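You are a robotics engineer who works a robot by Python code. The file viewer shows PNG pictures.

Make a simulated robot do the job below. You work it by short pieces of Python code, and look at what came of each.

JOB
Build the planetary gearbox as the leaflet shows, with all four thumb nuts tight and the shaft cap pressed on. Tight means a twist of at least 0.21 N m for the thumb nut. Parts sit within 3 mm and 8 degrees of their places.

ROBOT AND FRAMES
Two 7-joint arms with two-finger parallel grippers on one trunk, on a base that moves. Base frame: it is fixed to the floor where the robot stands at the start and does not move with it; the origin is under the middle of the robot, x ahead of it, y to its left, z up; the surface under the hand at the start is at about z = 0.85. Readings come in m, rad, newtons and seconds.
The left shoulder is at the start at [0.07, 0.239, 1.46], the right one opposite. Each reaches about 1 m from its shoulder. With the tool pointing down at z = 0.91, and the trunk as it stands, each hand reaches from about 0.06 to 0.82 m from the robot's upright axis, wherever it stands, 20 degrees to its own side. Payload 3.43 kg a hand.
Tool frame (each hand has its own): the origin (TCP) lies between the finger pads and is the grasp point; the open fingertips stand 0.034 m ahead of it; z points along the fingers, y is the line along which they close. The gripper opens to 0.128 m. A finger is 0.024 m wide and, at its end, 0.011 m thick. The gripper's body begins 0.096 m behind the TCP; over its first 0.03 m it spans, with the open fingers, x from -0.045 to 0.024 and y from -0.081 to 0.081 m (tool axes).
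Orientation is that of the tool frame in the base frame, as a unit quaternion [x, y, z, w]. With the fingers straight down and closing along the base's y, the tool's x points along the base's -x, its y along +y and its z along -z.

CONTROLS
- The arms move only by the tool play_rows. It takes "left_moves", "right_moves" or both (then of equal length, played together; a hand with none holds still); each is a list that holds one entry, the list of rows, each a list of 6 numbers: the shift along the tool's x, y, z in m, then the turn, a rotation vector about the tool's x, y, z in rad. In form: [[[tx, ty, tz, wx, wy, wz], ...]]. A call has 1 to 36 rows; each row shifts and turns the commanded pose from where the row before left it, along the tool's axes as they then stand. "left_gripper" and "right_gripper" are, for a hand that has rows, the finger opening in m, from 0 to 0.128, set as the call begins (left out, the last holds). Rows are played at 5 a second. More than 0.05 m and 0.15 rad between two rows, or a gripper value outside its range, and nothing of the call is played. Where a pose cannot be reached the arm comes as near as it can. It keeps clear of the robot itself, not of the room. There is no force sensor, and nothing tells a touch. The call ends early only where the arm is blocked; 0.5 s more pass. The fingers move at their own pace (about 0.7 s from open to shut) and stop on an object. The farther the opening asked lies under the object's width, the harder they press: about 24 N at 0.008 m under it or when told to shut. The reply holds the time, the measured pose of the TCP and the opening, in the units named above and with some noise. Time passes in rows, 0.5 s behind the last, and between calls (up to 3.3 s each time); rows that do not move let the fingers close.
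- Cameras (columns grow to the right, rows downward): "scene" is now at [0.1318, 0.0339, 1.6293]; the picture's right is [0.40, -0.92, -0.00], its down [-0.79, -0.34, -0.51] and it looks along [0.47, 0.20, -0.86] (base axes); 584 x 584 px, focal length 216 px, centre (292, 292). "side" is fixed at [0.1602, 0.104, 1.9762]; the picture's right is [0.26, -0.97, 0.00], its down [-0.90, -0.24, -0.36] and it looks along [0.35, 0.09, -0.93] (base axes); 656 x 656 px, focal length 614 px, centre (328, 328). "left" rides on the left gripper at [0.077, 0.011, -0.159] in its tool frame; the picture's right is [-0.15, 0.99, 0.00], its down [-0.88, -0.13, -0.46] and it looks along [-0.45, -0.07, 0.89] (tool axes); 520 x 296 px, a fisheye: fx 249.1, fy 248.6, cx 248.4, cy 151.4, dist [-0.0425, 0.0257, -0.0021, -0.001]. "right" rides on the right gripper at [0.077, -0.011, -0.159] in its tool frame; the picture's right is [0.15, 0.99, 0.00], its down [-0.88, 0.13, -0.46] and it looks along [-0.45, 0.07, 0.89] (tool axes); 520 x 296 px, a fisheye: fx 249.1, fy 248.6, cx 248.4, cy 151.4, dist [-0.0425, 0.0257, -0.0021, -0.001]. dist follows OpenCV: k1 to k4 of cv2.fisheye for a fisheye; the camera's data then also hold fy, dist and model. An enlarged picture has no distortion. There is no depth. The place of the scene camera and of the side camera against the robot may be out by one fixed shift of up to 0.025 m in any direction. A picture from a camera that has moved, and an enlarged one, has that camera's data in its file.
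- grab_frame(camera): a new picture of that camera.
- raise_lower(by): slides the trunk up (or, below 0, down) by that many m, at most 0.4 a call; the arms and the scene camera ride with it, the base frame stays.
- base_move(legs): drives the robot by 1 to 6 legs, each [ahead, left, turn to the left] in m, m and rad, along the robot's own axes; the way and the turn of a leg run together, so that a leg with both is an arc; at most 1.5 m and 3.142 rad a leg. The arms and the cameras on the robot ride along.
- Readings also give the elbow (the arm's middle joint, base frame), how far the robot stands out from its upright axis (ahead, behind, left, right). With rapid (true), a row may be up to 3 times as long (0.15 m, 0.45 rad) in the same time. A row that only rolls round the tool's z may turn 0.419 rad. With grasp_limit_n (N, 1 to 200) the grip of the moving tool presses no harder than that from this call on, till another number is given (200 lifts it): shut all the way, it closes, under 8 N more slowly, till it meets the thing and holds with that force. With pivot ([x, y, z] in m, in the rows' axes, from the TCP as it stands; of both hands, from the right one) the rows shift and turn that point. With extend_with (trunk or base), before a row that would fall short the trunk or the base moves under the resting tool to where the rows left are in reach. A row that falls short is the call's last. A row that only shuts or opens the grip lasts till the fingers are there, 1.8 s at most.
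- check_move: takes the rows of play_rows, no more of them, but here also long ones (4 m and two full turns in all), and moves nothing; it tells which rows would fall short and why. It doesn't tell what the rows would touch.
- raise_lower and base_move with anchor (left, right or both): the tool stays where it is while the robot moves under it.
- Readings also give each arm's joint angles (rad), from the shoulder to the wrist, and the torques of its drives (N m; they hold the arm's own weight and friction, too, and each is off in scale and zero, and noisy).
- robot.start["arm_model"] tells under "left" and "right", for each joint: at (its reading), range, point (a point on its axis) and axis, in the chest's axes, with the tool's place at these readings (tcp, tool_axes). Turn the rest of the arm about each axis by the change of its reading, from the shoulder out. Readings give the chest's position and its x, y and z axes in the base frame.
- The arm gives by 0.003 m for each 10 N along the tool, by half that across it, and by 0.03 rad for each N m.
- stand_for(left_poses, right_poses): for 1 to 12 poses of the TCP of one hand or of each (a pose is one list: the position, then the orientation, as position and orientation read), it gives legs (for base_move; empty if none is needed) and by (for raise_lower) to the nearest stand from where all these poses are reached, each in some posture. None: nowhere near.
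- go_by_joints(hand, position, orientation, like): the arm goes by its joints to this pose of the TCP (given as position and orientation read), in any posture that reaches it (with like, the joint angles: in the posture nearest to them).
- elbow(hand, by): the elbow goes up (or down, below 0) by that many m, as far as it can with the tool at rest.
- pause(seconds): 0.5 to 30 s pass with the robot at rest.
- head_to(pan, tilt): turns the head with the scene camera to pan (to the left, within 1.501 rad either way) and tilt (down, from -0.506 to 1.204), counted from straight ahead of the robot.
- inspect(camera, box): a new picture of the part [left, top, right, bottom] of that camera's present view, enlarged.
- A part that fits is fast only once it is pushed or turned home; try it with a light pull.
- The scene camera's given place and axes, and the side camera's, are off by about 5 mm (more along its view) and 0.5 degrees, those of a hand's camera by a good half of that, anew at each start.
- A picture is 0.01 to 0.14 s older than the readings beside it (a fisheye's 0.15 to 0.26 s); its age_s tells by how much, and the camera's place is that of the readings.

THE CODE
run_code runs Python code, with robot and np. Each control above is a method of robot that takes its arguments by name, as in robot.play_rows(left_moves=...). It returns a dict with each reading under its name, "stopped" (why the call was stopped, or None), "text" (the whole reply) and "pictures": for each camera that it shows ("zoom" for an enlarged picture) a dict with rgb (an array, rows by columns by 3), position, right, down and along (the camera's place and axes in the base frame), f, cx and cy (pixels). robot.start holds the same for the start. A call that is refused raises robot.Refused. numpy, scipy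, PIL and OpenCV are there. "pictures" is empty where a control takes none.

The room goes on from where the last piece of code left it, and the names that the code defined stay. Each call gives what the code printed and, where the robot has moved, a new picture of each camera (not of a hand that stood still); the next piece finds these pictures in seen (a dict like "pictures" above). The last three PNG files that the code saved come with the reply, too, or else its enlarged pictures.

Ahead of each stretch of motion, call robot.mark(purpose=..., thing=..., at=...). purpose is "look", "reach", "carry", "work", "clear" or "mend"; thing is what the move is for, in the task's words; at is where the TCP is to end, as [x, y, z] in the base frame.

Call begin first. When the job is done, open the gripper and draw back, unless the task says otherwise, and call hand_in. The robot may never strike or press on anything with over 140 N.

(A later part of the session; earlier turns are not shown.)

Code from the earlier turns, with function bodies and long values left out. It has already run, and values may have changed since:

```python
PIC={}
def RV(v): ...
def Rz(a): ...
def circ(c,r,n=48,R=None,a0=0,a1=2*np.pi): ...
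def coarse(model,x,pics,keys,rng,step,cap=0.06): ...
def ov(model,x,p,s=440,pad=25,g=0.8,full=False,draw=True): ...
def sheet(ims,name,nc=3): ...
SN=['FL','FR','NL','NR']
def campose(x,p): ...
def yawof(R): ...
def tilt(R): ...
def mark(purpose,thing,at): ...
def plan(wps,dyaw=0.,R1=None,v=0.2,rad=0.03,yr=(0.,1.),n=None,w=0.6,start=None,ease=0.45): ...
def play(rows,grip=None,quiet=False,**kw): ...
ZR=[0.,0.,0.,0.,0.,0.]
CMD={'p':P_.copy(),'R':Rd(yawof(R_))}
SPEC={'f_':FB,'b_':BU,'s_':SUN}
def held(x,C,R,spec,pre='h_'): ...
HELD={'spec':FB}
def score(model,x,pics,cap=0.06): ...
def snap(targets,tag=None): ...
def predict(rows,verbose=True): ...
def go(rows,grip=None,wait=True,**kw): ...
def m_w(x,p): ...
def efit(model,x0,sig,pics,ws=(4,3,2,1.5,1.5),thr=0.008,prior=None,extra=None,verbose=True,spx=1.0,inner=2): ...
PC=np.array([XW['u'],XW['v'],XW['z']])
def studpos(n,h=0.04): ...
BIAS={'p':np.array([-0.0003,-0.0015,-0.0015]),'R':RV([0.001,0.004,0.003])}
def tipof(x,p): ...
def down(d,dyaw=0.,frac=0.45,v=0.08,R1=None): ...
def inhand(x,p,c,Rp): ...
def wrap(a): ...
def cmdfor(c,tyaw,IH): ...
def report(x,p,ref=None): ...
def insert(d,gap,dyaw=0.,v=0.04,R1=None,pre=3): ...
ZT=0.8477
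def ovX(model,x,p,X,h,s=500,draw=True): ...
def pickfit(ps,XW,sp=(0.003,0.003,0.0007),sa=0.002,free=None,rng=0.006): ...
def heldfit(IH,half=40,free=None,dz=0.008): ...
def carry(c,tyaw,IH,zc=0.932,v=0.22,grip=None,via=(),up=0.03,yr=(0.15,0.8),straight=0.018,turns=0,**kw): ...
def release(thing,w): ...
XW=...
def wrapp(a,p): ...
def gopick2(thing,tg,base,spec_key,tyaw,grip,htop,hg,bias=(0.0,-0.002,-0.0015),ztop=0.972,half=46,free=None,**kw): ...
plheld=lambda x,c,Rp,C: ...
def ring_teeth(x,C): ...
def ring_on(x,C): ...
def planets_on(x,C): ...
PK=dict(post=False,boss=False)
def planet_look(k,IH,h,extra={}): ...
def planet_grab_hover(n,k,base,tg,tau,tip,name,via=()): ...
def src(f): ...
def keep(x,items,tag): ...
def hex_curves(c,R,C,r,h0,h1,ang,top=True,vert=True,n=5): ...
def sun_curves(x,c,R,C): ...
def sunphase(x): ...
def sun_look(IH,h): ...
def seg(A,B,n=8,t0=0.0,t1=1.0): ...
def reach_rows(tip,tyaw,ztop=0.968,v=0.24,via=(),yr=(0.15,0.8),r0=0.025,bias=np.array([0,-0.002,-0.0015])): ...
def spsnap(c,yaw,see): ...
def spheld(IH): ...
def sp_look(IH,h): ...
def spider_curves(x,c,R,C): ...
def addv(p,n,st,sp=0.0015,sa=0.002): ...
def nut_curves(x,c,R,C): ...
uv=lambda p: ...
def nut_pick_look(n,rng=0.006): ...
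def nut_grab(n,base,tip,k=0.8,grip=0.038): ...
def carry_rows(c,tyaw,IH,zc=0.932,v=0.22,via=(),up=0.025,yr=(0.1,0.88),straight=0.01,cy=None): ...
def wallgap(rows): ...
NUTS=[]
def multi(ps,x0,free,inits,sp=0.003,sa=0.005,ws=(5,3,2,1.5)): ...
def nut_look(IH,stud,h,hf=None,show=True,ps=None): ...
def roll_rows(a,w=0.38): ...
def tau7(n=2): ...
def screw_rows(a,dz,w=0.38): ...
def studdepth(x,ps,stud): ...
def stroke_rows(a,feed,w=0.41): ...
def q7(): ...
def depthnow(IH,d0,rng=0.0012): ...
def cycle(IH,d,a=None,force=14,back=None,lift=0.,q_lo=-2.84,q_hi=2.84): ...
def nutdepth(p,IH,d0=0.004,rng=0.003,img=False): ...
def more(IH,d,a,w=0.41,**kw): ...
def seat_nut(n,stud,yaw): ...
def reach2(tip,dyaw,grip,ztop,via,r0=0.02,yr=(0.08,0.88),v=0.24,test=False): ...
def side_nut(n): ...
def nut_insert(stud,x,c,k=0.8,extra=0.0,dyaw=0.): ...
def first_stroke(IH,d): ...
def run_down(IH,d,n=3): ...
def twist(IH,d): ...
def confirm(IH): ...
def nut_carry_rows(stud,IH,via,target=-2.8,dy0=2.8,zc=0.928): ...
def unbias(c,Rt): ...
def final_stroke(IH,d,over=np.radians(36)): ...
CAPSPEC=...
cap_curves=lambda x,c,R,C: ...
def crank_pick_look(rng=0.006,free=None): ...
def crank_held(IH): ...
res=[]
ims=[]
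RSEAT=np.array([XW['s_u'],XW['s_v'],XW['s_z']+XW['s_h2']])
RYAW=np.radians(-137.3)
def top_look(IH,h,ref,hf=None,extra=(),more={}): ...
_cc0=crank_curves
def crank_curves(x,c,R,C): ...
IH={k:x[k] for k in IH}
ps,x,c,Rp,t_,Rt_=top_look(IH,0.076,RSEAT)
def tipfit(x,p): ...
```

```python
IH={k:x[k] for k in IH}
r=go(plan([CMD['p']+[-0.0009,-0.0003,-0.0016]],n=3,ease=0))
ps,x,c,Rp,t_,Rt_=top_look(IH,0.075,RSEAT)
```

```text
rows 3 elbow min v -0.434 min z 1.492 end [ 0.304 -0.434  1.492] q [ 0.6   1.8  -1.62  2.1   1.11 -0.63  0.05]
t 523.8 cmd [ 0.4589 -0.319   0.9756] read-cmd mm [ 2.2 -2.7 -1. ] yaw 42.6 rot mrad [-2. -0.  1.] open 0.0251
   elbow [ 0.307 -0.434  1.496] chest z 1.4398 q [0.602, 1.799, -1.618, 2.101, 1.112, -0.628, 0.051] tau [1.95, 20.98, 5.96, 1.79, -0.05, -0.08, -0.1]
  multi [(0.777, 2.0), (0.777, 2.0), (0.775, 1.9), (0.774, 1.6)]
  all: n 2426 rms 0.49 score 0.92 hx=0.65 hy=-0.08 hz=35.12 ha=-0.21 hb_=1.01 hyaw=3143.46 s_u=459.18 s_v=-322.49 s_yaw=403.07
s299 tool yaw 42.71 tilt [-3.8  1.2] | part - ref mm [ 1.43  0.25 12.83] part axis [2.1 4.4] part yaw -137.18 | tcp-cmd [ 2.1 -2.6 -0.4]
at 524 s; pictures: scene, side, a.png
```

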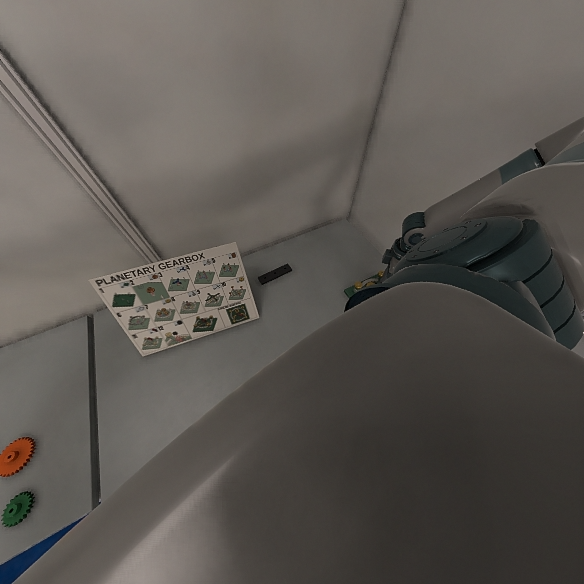

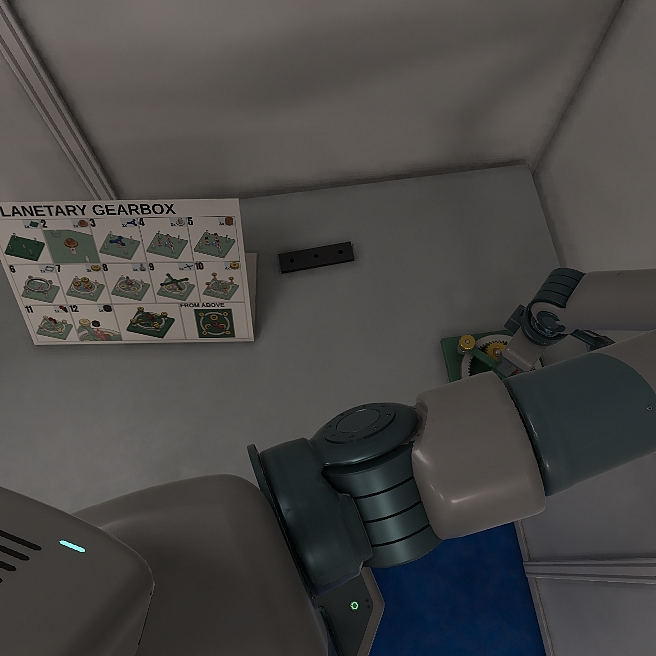

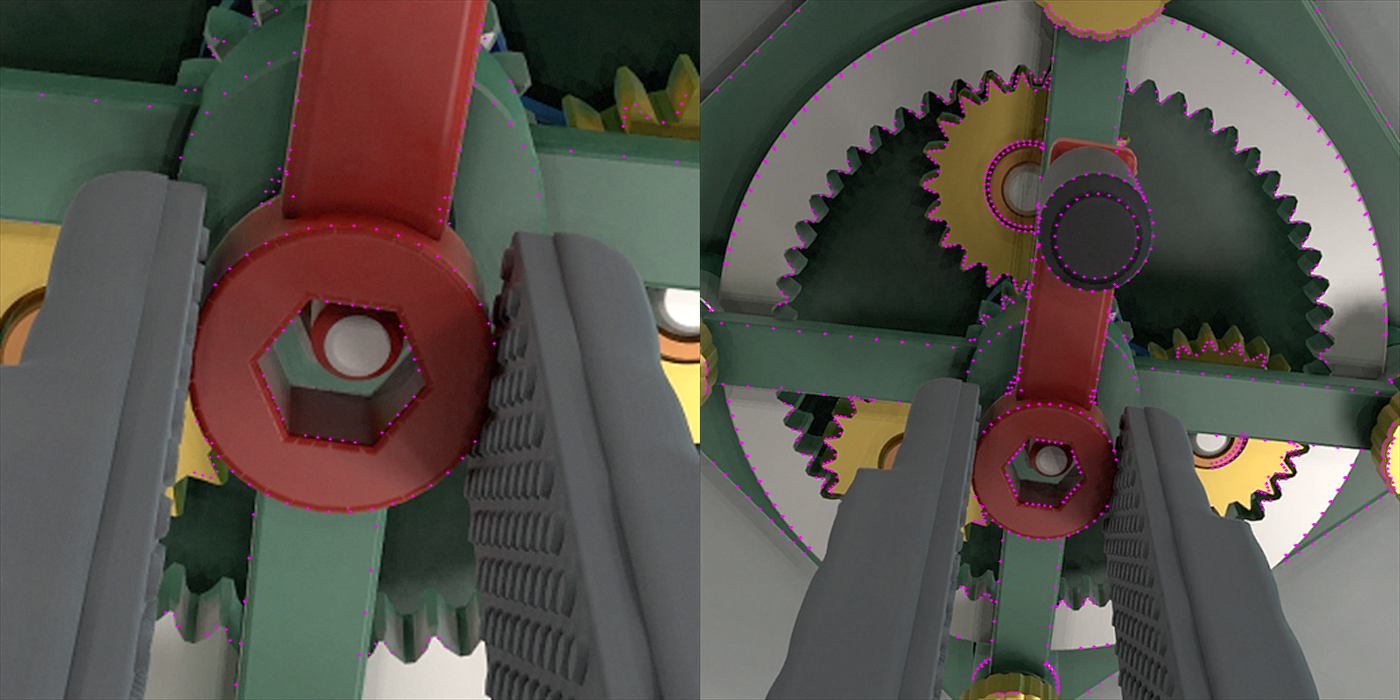

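```python
IH={k:x[k] for k in IH}
r=go(insert(np.array([-0.0010,-0.0002,-0.0055]),0.0008,v=0.01,pre=2))
ps,x,c,Rp,t_,Rt_=top_look(IH,0.069,RSEAT)
```

```text
rows 5 elbow min v -0.434 min z 1.488 end [ 0.307 -0.434  1.488] q [ 0.6   1.79 -1.63  2.09  1.1  -0.62  0.06]
t 525.7 cmd [ 0.4579 -0.3192  0.9701] read-cmd mm [ 1.3 -2.2 -0.6] yaw 42.6 rot mrad [-2.  2.  1.] open 0.0251
   elbow [ 0.308 -0.433  1.489] chest z 1.4398 q [0.597, 1.789, -1.628, 2.093, 1.096, -0.62, 0.063] tau [2.52, 20.96, 6.31, 1.65, -0.04, -0.09, -0.12]
  multi [(0.774, 1.5), (0.766, 0.9), (0.766, 1.5), (0.764, 1.5)]
  all: n 2349 rms 0.49 score 0.92 hx=0.67 hy=-0.03 hz=35.06 ha=-0.18 hb_=0.68 hyaw=3145.06 s_u=458.88 s_v=-321.92 s_yaw=395.86
s301 tool yaw 42.69 tilt [-4.7  1.8] | part - ref mm [0.01 0.4  6.83] part axis [2.5 5.1] part yaw -137.11 | tcp-cmd [ 1.8 -2.2 -1. ]
at 526 s; pictures: scene, right, side, a.png
```

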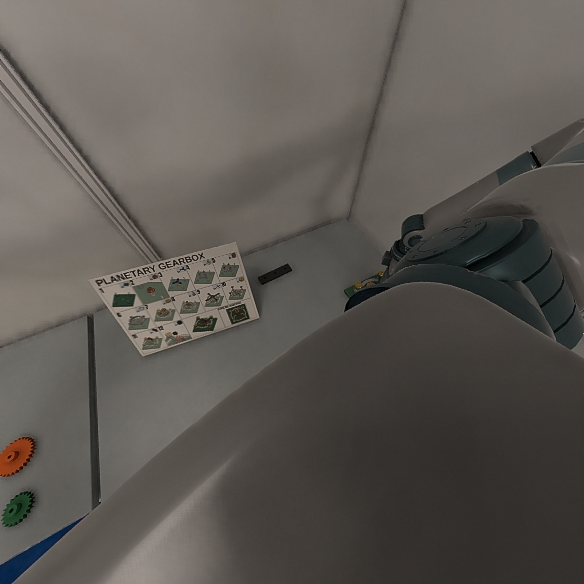

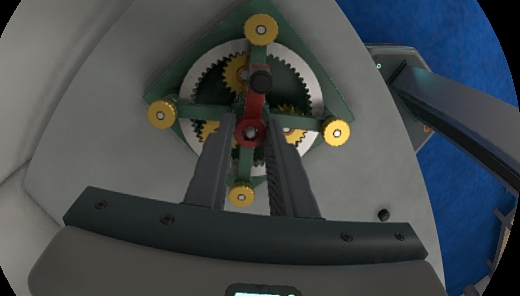

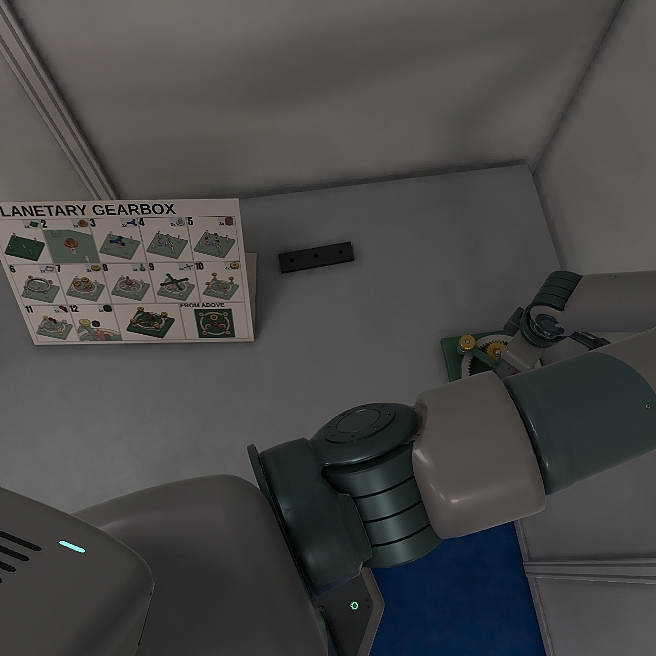

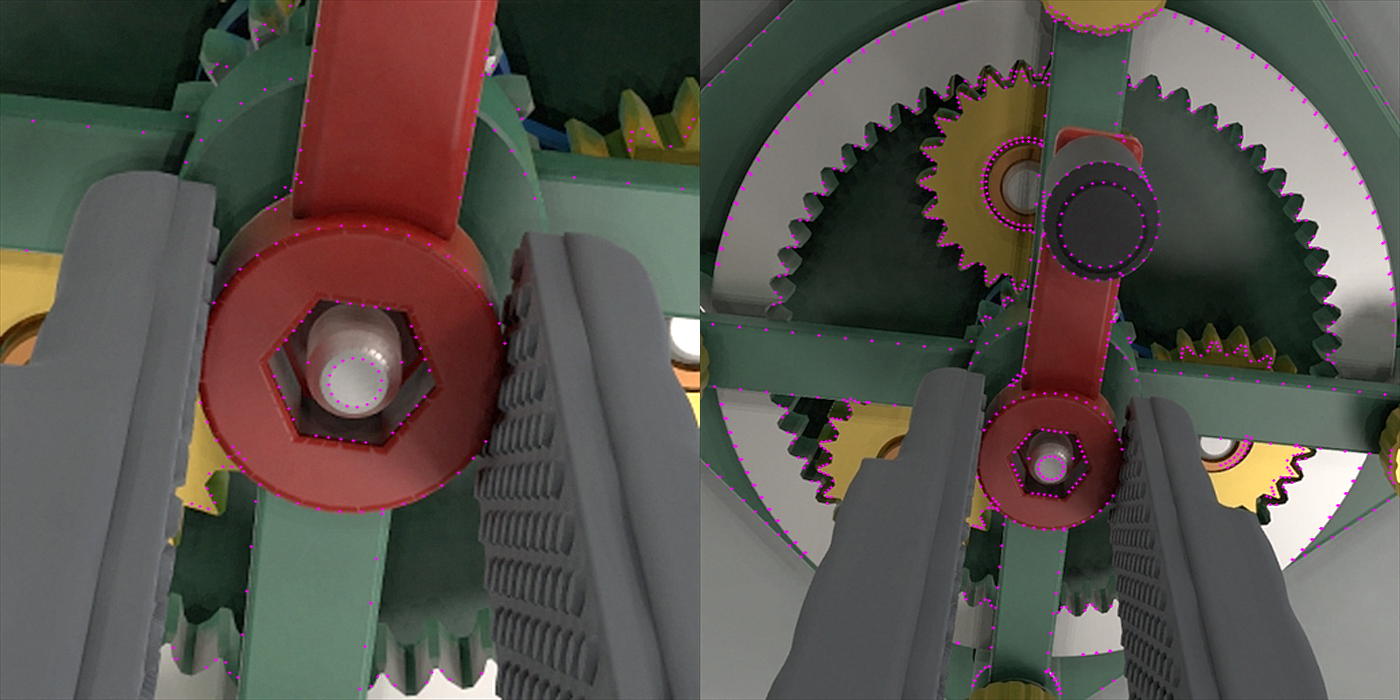

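```python
IH={k:x[k] for k in IH}
r=go(plan([CMD['p']+[0,-0.0002,-0.0074]],dyaw=np.radians(7),n=5,ease=0.2))
XW['s_yaw']+=np.radians(7); dc=np.radians(7)*18/78; XW['c_yaw']+=dc
for j in range(3): XW['la%d'%j]-=dc*39/21
ps,x,c,Rp,t_,Rt_=top_look(IH,0.062,RSEAT); print('carrier',np.degrees(x['c_yaw']),[round(np.degrees(x['la%d'%j]-XW['la%d'%j]),2) for j in range(3)])
```

```text
rows 5 elbow min v -0.434 min z 1.484 end [ 0.311 -0.434  1.484] q [ 0.58  1.77 -1.63  2.08  1.08 -0.61 -0.04]
t 527.9 cmd [ 0.4579 -0.3194  0.9627] read-cmd mm [ 0.7 -2.1  1.8] yaw 49.6 rot mrad [2. 0. 5.] open 0.0251
   elbow [ 0.31  -0.433  1.487] chest z 1.4398 q [0.576, 1.777, -1.623, 2.08, 1.084, -0.6, -0.049] tau [2.38, 20.26, 5.85, 1.15, -0.15, 0.28, -0.11]
  multi [(0.754, 2.2), (0.754, 2.2), (0.731, 1.5), (0.689, 1.0)]
  all: n 2202 rms 0.50 score 0.90 hx=0.53 hy=0.00 hz=35.27 ha=-6.96 hb_=-0.83 hyaw=3140.68 s_u=458.91 s_v=-322.03 s_yaw=520.98
s303 tool yaw 49.82 tilt [-0.3 -0.6] | part - ref mm [-0.22  0.49  0.36] part axis [ 4.2 -4.8] part yaw -130.23 | tcp-cmd [ 1.3 -2.2  0.2]
carrier -0.6533518816791677 [np.float64(2.96), np.float64(-0.54), np.float64(2.01)]
at 528 s; pictures: scene, right, side, a.png
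```

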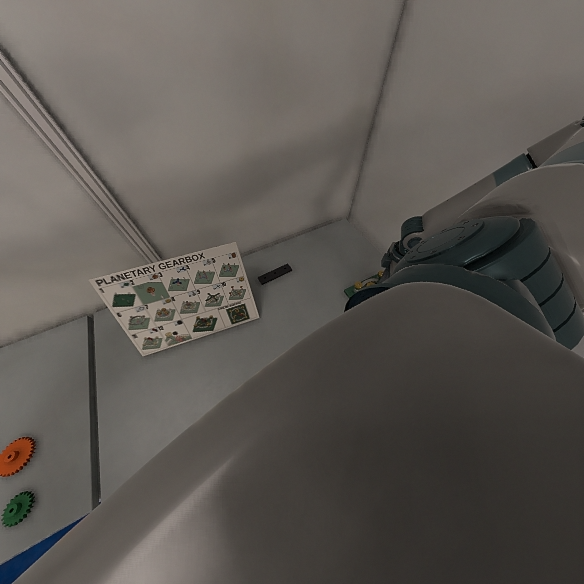

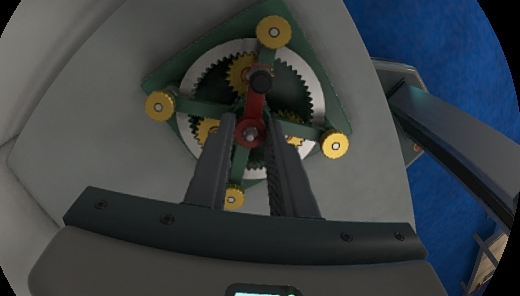

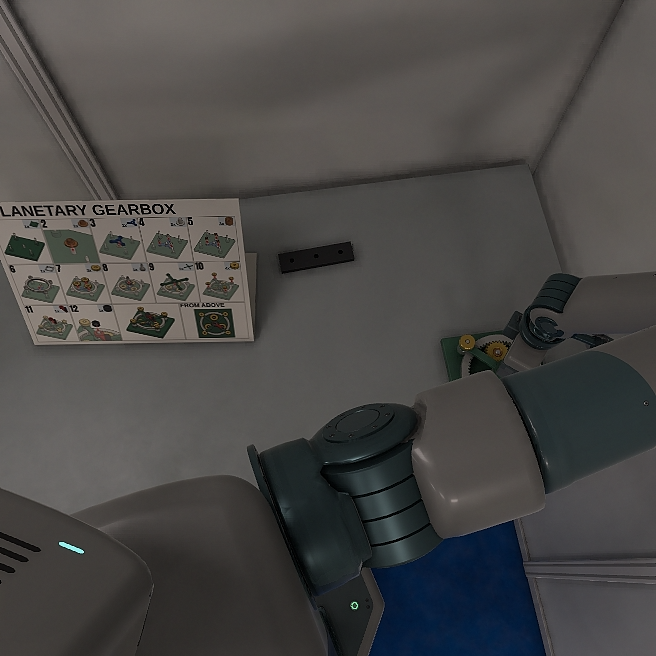

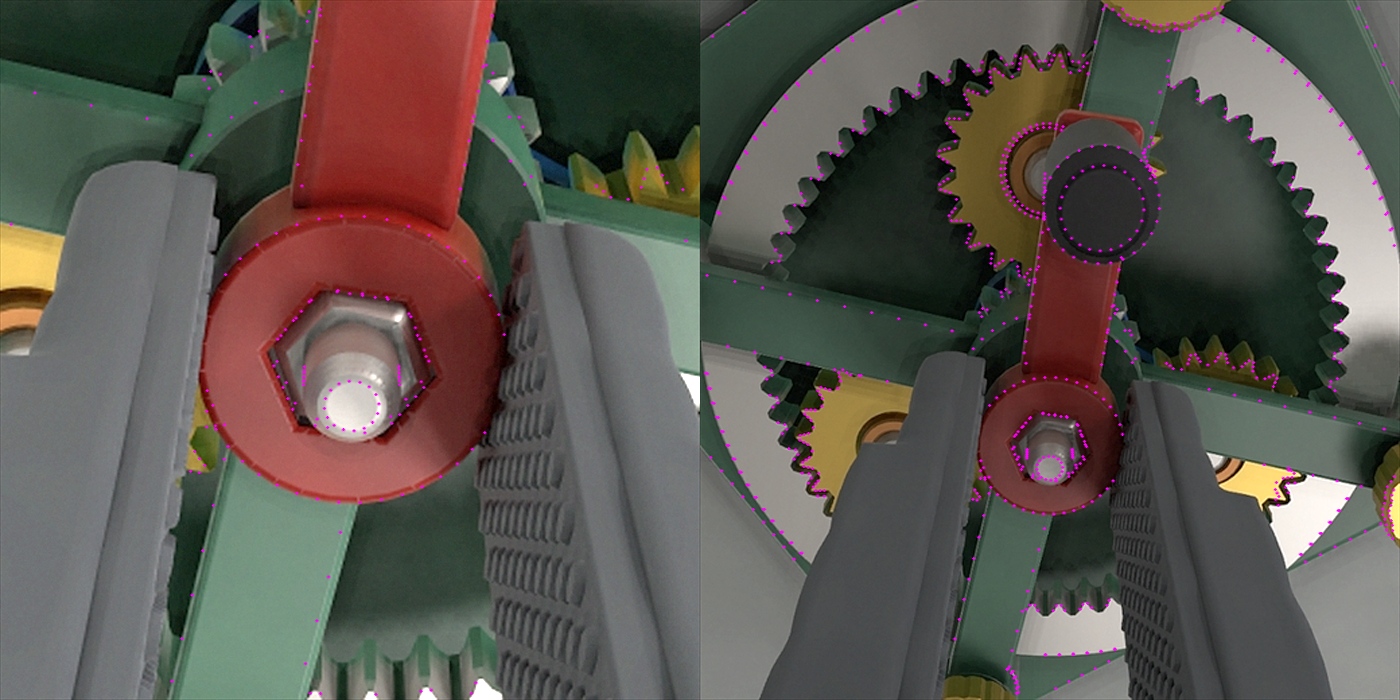

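```python
for k in ('c_yaw','la0','la1','la2','s_yaw'): XW[k]=x[k]
XW.update(r_u=XW['s_u'],r_v=XW['s_v'],r_z=RSEAT[2],r_yaw=np.arctan2(Rp[1,0],Rp[0,0]))
SPEC['CR']=lambda x,C: crank_curves(x,[x['r_u'],x['r_v'],x['r_z']],RV([x['r_a'],x['r_b'],0])@Rz(x['r_yaw']),C)
CAP=np.array([XW['q_u'],XW['q_v'],ZT])
BIAS['p']=np.array([0.001,-0.0015,-0.001]); BIAS['R']=RV([0.001,0.002,0.0])
e=CAP+[0,0,0.025+0.034]-BIAS['p']; c0=CMD['p']
rows=plan([[c0[0],c0[1],0.996],[0.452,-0.225,0.992],[e[0],e[1],0.925],e],v=0.2,rad=[0.012,0.06,0.012])
predict(rows); t=robot.check_move(right_moves=[rows])['text']; print(t[:300]); assert 'every row' in t
r=release('crank',0.035)
mark('reach','shaft cap',CAP+[0,0,0.0375])
r=go(rows)
def cap_pick_look(rng=0.006,free=None):
    ps=snap([(CAP+[0,0,0.009],30)]); ps[0]['see']=['CP']
    x=pickfit(ps,XW,sp=(.003,.003,.0015),sa=0.003,free=free,rng=rng); tip,Rt_=tipof(x,ps[0]); print('tip - part',(tip-CAP)*1e3,'tilt',tilt(Rt_)*1e3)
    BIAS['p']=tip+[0,0,0.034]-CMD['p']; sheet([ov(m_w,x,p,600,pad=50) for p in ps],'a.png'); return ps,x,tip
ps,x,tip=cap_pick_look(free=dict(q_rt=.0002,q_r=.0001,q_h2=.0003,q_h3=.0003))
```

```text
rows 10 elbow min v -0.434 min z 1.267 end [ 0.427 -0.355  1.267] q [ 0.54  1.16 -1.66  2.43  0.47 -1.28  0.86]
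every row is in reach
rows 10 elbow min v -0.434 min z 1.266 end [ 0.427 -0.355  1.266] q [ 0.54  1.16 -1.66  2.43  0.48 -1.28  0.86]
t 531.5 cmd [ 0.3967 -0.0384  0.9077] read-cmd mm [ 0.9 -2.7 -0.3] yaw 49.6 rot mrad [1. 2. 5.] open 0.0350
   elbow [ 0.425 -0.353  1.268] chest z 1.4396 q [0.536, 1.166, -1.658, 2.433, 0.473, -1.281, 0.857] tau [6.73, 14.81, 4.16, 6.99, -0.02, -0.05, -0.07]
fit n 89 rms 0.52 score 0.97 cam [-0.6, -2.0, -0.5, 0.4, -0.6, -0.0] q_rt=6.87 q_r=9.86 q_h2=10.19 q_h3=6.52
tip - part [-0.5785 -1.8594 24.5461] tilt [1.3568 1.4179]
at 531 s; pictures: scene, right, side, a.png
```

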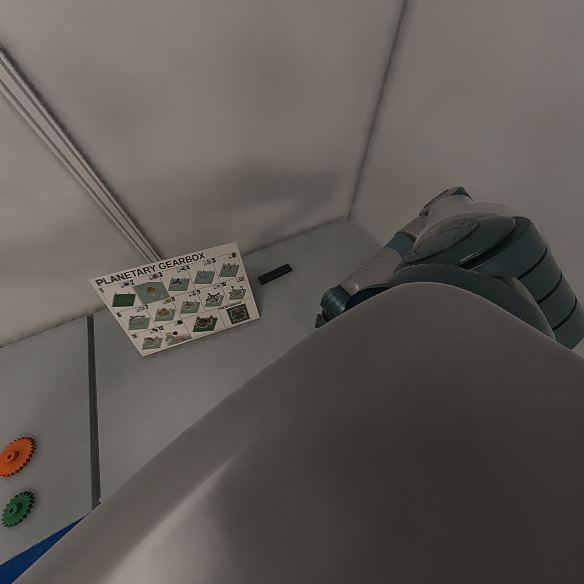

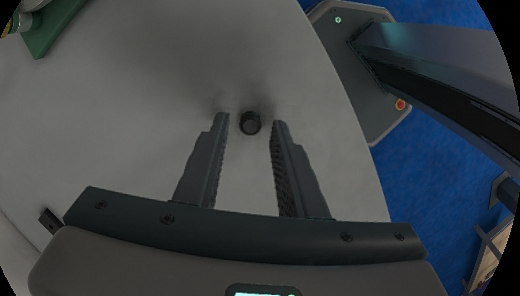

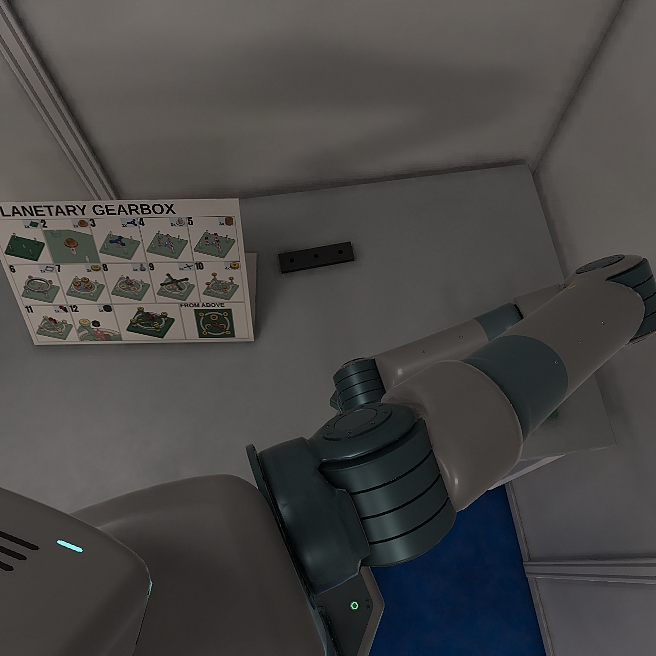

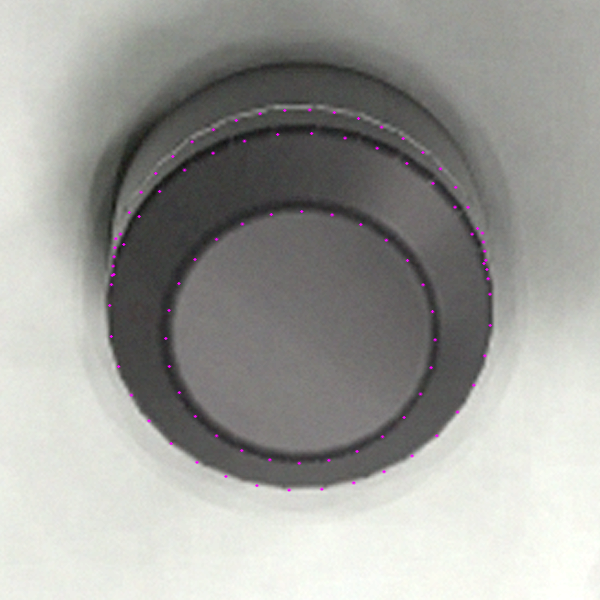

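```python
CAPSPEC[:]=[('c','rt','h',36),('f','r','h2'),('s','r',0.001,('h2',-0.001)),('n','r','h0'),('o',('r',-0.0003),0.0008,('h2',-0.0003)),('o',('rt',-0.0003),0,('h',-0.0005))]
XW.update(q_r=0.00995,q_rt=0.00668,q_h0=0.0004,q_h2=0.0105,q_h=0.0135)
ps,x,tip=cap_pick_look(0.002,free=dict(q_rt=.0001,q_h2=.0003,q_h0=.0003))
for k in ('q_rt','q_h2','q_h0'): XW[k]=x[k]
a=ov(m_w,x,ps[0],520,pad=40)
d=CAP+[0,0,0.0036]-tip; d[:2]*=0.7
r=go(down(d),grip=0.030)
ps,x,tip=cap_pick_look(0.003); assert np.linalg.norm((tip-CAP)[:2])<0.0027 and 0.0015<(tip-CAP)[2]<0.0052
IH=inhand(x,ps[0],CAP,Rz(yawof(CMD['R']))); print(IH); IH['hy']=0.; HELD['fn']=cap_curves
r=play([ZR],grip=0.0,grasp_limit_n=7)
IH,b=heldfit(IH,half=30,free=dict(hx=.002,hy=.002,hz=.0005,ha=.004,hb_=.005),dz=0.009); sheet([a,b],'b.png')
```

```text
fit n 86 rms 0.34 score 0.97 cam [0.4, 0.2, -1.1, 1.5, -0.2, -0.0] q_rt=6.60 q_h2=10.31 q_h0=0.02
tip - part [-0.1842 -1.2998 23.5757] tilt [2.4542 1.7888]
rows 3 elbow min v -0.354 min z 1.257 end [ 0.427 -0.35   1.257] q [ 0.52  1.14 -1.67  2.38  0.45 -1.25  0.86]
t 533.5 cmd [ 0.3968 -0.0375  0.8877] read-cmd mm [ 1.6 -1.7 -0.7] yaw 49.6 rot mrad [1. 2. 5.] open 0.0303
   elbow [ 0.43  -0.348  1.258] chest z 1.4396 q [0.513, 1.141, -1.662, 2.379, 0.454, -1.248, 0.852] tau [6.84, 14.8, 4.42, 6.96, -0.02, -0.1, -0.09]
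fit n 85 rms 0.35 score 0.97 cam [0.3, -0.6, -0.3, 2.0, 0.9, -0.0] 
tip - part [ 0.0133 -0.6251  3.398 ] tilt [2.9563 2.9126]
{'hx': np.float64(-0.0004658259339466932), 'hy': np.float64(0.00040159162594870896), 'hz': np.float64(0.03739985568074957), 'ha': np.float64(0.004134382056907266), 'hb_': np.float64(0.00036003577866033497), 'hyaw': np.float64(4.5443503336590694e-05)}
t 534.9 cmd [ 0.3968 -0.0375  0.8877] read-cmd mm [ 1.8 -1.5 -0.8] yaw 49.6 rot mrad [1. 2. 4.] open 0.0191
   elbow [ 0.429 -0.349  1.258] chest z 1.4396 q [0.513, 1.141, -1.66, 2.377, 0.457, -1.25, 0.85] tau [7.16, 14.83, 4.35, 6.82, 0.08, -0.09, -0.07]
n 69 rms 0.35 hx=-0.47(0.11) hy=-0.07(0.04) hz=37.38(0.26) ha=4.65(3.15) hb_=0.31(3.09)
score 0.99
at 535 s; pictures: scene, right, side, a.png, b.png
```

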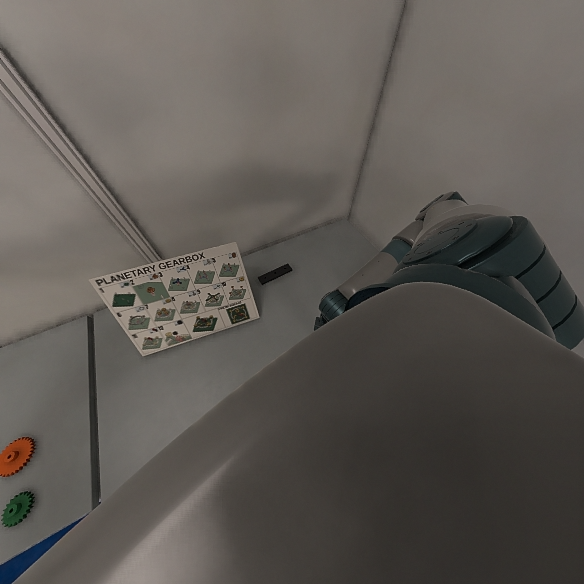

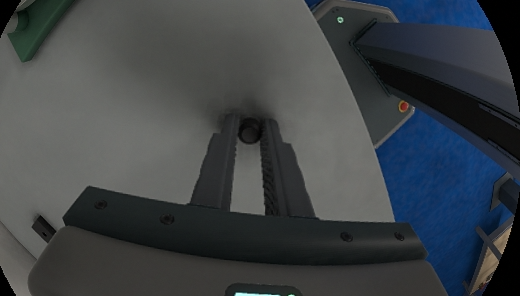

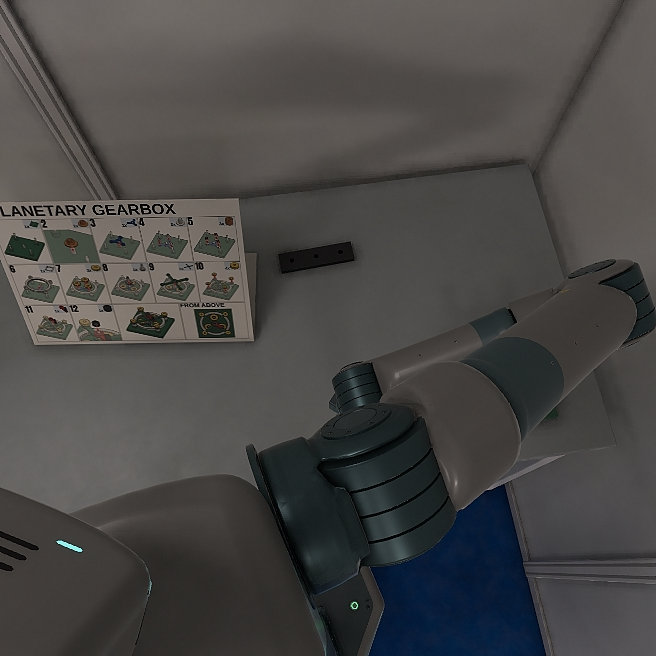

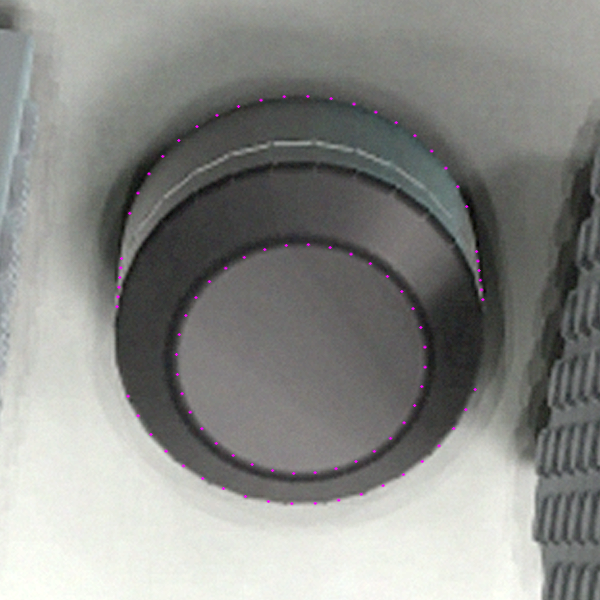

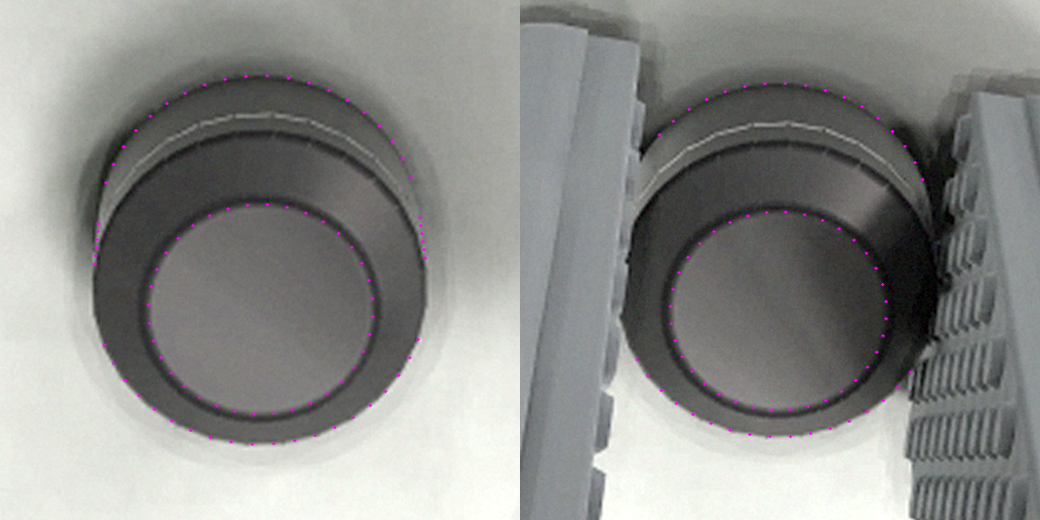

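```python
TIP=np.array([XW['s_u'],XW['s_v'],XW['s_z']+XW['s_h']]); print(TIP)
BIAS['p']=np.array([0.0012,-0.0027,-0.001]); BIAS['R']=RV([0.001,0.0,0.0])
e=cmdfor(TIP+[0,0,0.0045],yawof(CMD['R']),IH); c0=CMD['p']
rows=plan([[c0[0],c0[1],0.922],[0.452,-0.225,1.004],[e[0],e[1],1.006],e],v=0.18,rad=[0.015,0.05,0.009])
mark('carry','shaft cap',TIP+[0,0,IH['hz']-0.007])
r=go(rows,grasp_limit_n=200)
CH=dict(hx=.0007,hy=.0004,hz=.0003,ha=.005,hb_=.008)
ps,x,c,Rp,t_,Rt_=top_look(IH,0.087,TIP,hf=CH,extra=['CR'],more=dict(r_yaw=.02,r_u=.0003,r_v=.0003,r_z=.0005,r_a=.01,r_b=.01))
```

```text
[ 0.4591 -0.3225  0.9473]
rows 12 elbow min v -0.433 min z 1.261 end [ 0.298 -0.432  1.505] q [ 0.59  1.83 -1.59  2.12  1.15 -0.63 -0.11]
t 539.2 cmd [ 0.4575 -0.3201  0.9902] read-cmd mm [ 2.  -1.5 -0.6] yaw 49.6 rot mrad [-2.  1.  4.] open 0.0190
   elbow [ 0.3   -0.432  1.508] chest z 1.4421 q [0.604, 1.827, -1.602, 2.124, 1.134, -0.641, -0.093] tau [1.61, 20.64, 5.67, 1.89, -0.09, -0.07, -0.09]
  multi [(0.783, 0.9), (0.782, 0.9), (0.782, 0.9), (0.737, 0.0)]
  all: n 2593 rms 0.46 score 0.92 hx=-0.49 hy=-0.04 hz=37.53 ha=6.01 hb_=1.38 s_u=459.14 s_v=-322.07 s_yaw=517.96 k_u=458.48 r_yaw=-2281.96 r_u=459.09 r_v=-322.23 r_z=927.36 r_a=-9.20 r_b=-20.87
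s311 tool yaw 49.82 tilt [-4.6 -0.3] | part - ref mm [1.43 0.99 4.91] part axis [-4.   9.5] part yaw 49.83 | tcp-cmd [ 2.6 -1.5 -0.4]
at 539 s; pictures: scene, right, side, a.png
```

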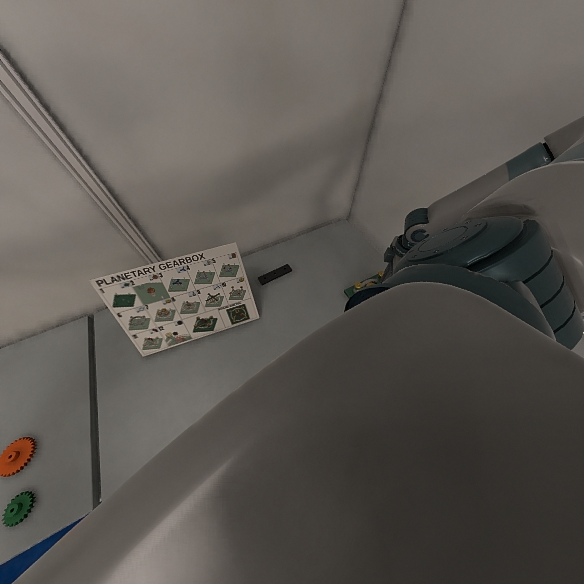

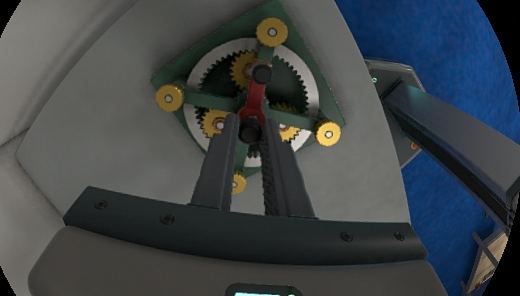

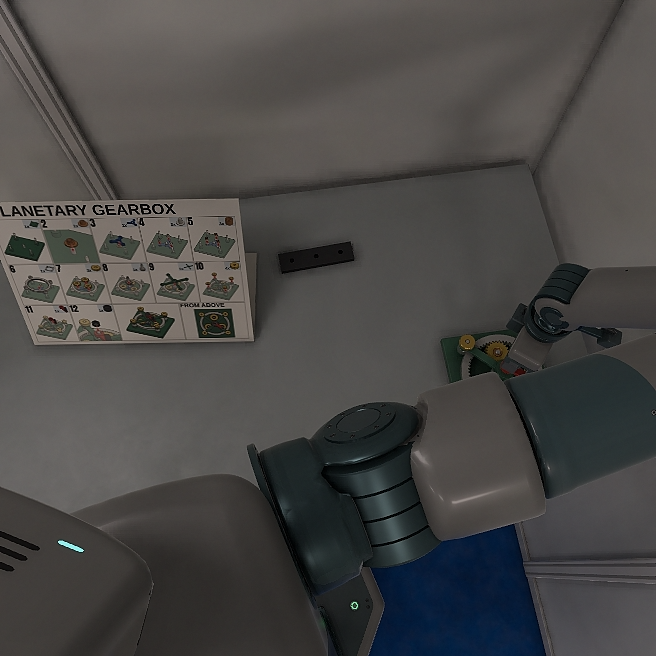

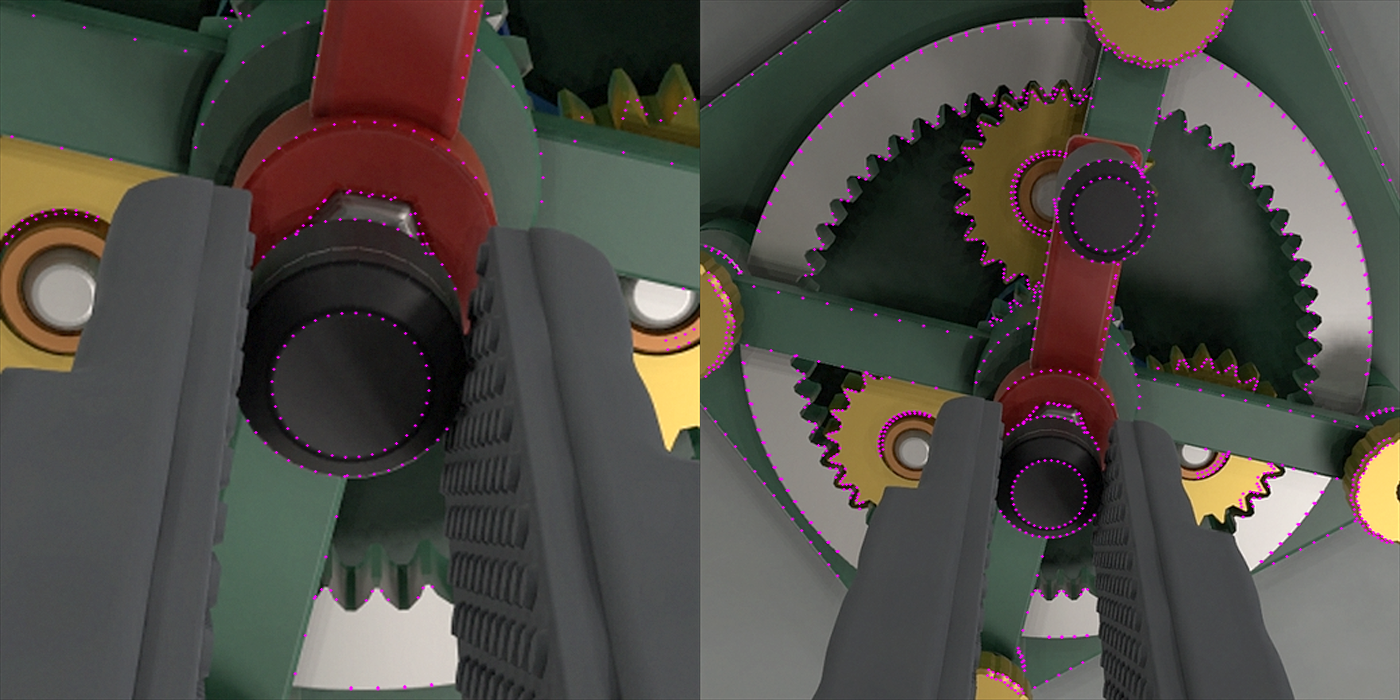

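```python
for k in ('r_yaw','r_u','r_v','r_z','r_a','r_b'): XW[k]=x[k]
TIP[:2]=[XW['r_u'],XW['r_v']]
CM=dict(r_yaw=.01,r_u=.0003,r_v=.0003,r_z=.0005,r_a=.01,r_b=.01)
IH={k:x[k] for k in IH}
r=go(insert(np.array([-0.0011,-0.0006,-0.0072]),0.0035,v=0.01))
ps,x,c,Rp,t_,Rt_=top_look(IH,0.08,TIP,hf=CH,extra=['CR'],more=CM)
```

```text
rows 6 elbow min v -0.434 min z 1.499 end [ 0.302 -0.434  1.499] q [ 0.6   1.81 -1.62  2.11  1.12 -0.63 -0.08]
t 541.4 cmd [ 0.4564 -0.3207  0.983 ] read-cmd mm [ 2.6 -1.1 -0.9] yaw 49.6 rot mrad [-2.  1.  4.] open 0.0190
   elbow [ 0.302 -0.432  1.5  ] chest z 1.4421 q [0.599, 1.812, -1.614, 2.112, 1.115, -0.628, -0.079] tau [2.02, 20.78, 6.29, 1.87, -0.02, -0.09, -0.08]
  multi [(0.78, -0.1), (0.778, -0.1), (0.773, -0.1), (0.73, -0.3)]
  all: n 2440 rms 0.48 score 0.92 hx=-0.43 hy=-0.05 hz=37.45 ha=4.82 hb_=1.75 s_u=459.11 s_v=-322.58 s_yaw=521.98 k_u=458.46 r_yaw=-2285.17 r_u=459.25 r_v=-322.10 r_z=927.41 r_a=-5.41 r_b=-27.11
s313 tool yaw 49.85 tilt [-3.7  0.1] | part - ref mm [ 0.08  0.03 -3.17] part axis [-2.4  8.2] part yaw 49.85 | tcp-cmd [ 2.4 -1.6 -1.4]
at 541 s; pictures: scene, right, side, a.png
```

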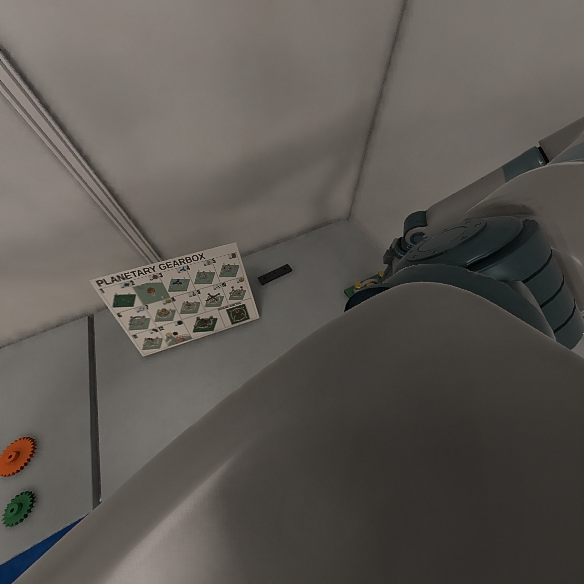

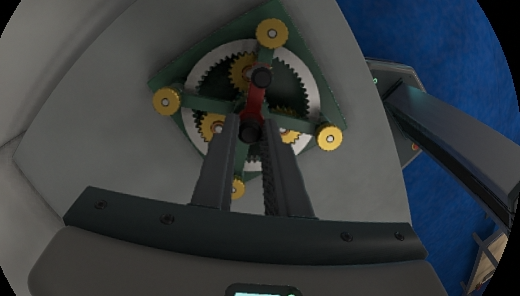

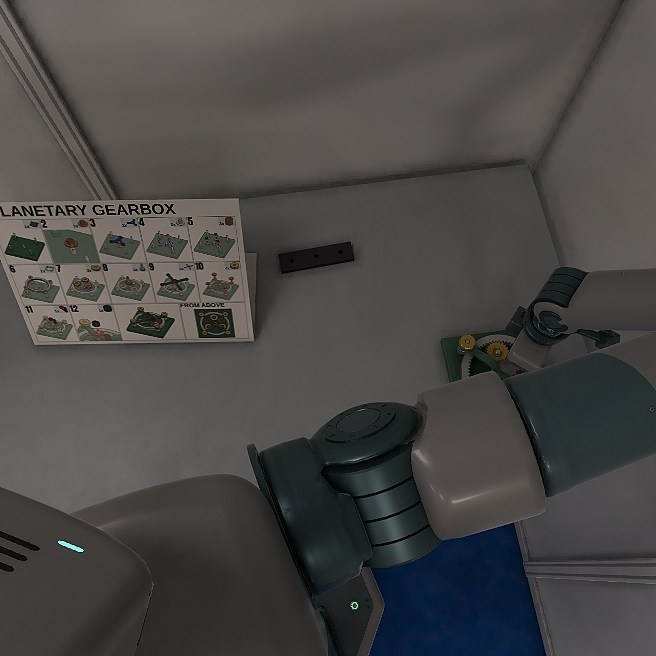

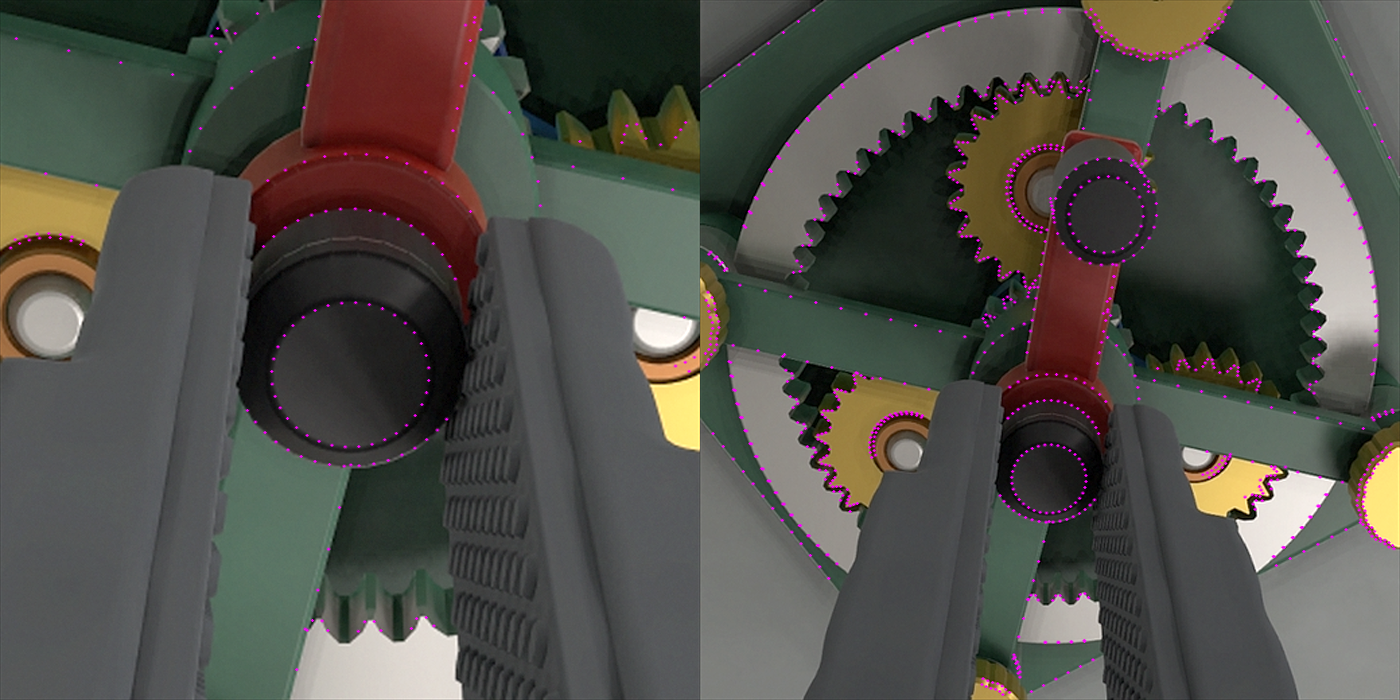

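```python
IH={k:x[k] for k in IH}
mark('work','shaft cap',CMD['p']+[0,0,-0.005])
r=go(plan([CMD['p']+[0,0,-0.0102]],n=6,ease=0.15))
CH2=dict(hx=.0007,hy=.0004,hz=.0015,ha=.008,hb_=.02)
ps,x,c,Rp,t_,Rt_=top_look(IH,0.075,TIP,hf=CH2,extra=['CR'],more=CM)
```

```text
rows 6 elbow min v -0.435 min z 1.491 end [ 0.308 -0.435  1.491] q [ 0.6   1.79 -1.63  2.09  1.09 -0.62 -0.06]
t 543.4 cmd [ 0.4564 -0.3207  0.9728] read-cmd mm [2.7 0.1 4.7] yaw 49.6 rot mrad [-3. -5.  4.] open 0.0190
   elbow [ 0.305 -0.432  1.499] chest z 1.4419 q [0.595, 1.803, -1.62, 2.101, 1.101, -0.62, -0.068] tau [-0.24, 15.55, 2.64, 0.94, -0.08, 0.16, -0.07]
  multi [(0.746, 5.8), (0.709, 5.4), (0.538, 2.4), (0.45, 0.1)]
  all: n 2206 rms 0.49 score 0.89 hx=-0.51 hy=-0.05 hz=37.62 ha=1.51 hb_=1.17 s_u=459.21 s_v=-322.54 s_yaw=524.59 k_u=458.59 r_yaw=-2287.66 r_u=459.23 r_v=-321.80 r_z=927.55 r_a=1.15 r_b=-42.94
s315 tool yaw 49.62 tilt [-4.8 -2.9] | part - ref mm [ 0.05  0.03 -7.61] part axis [-3.3  6.7] part yaw 49.62 | tcp-cmd [ 2.2 -1.6  4.5]
at 543 s; pictures: scene, right, side, a.png
```

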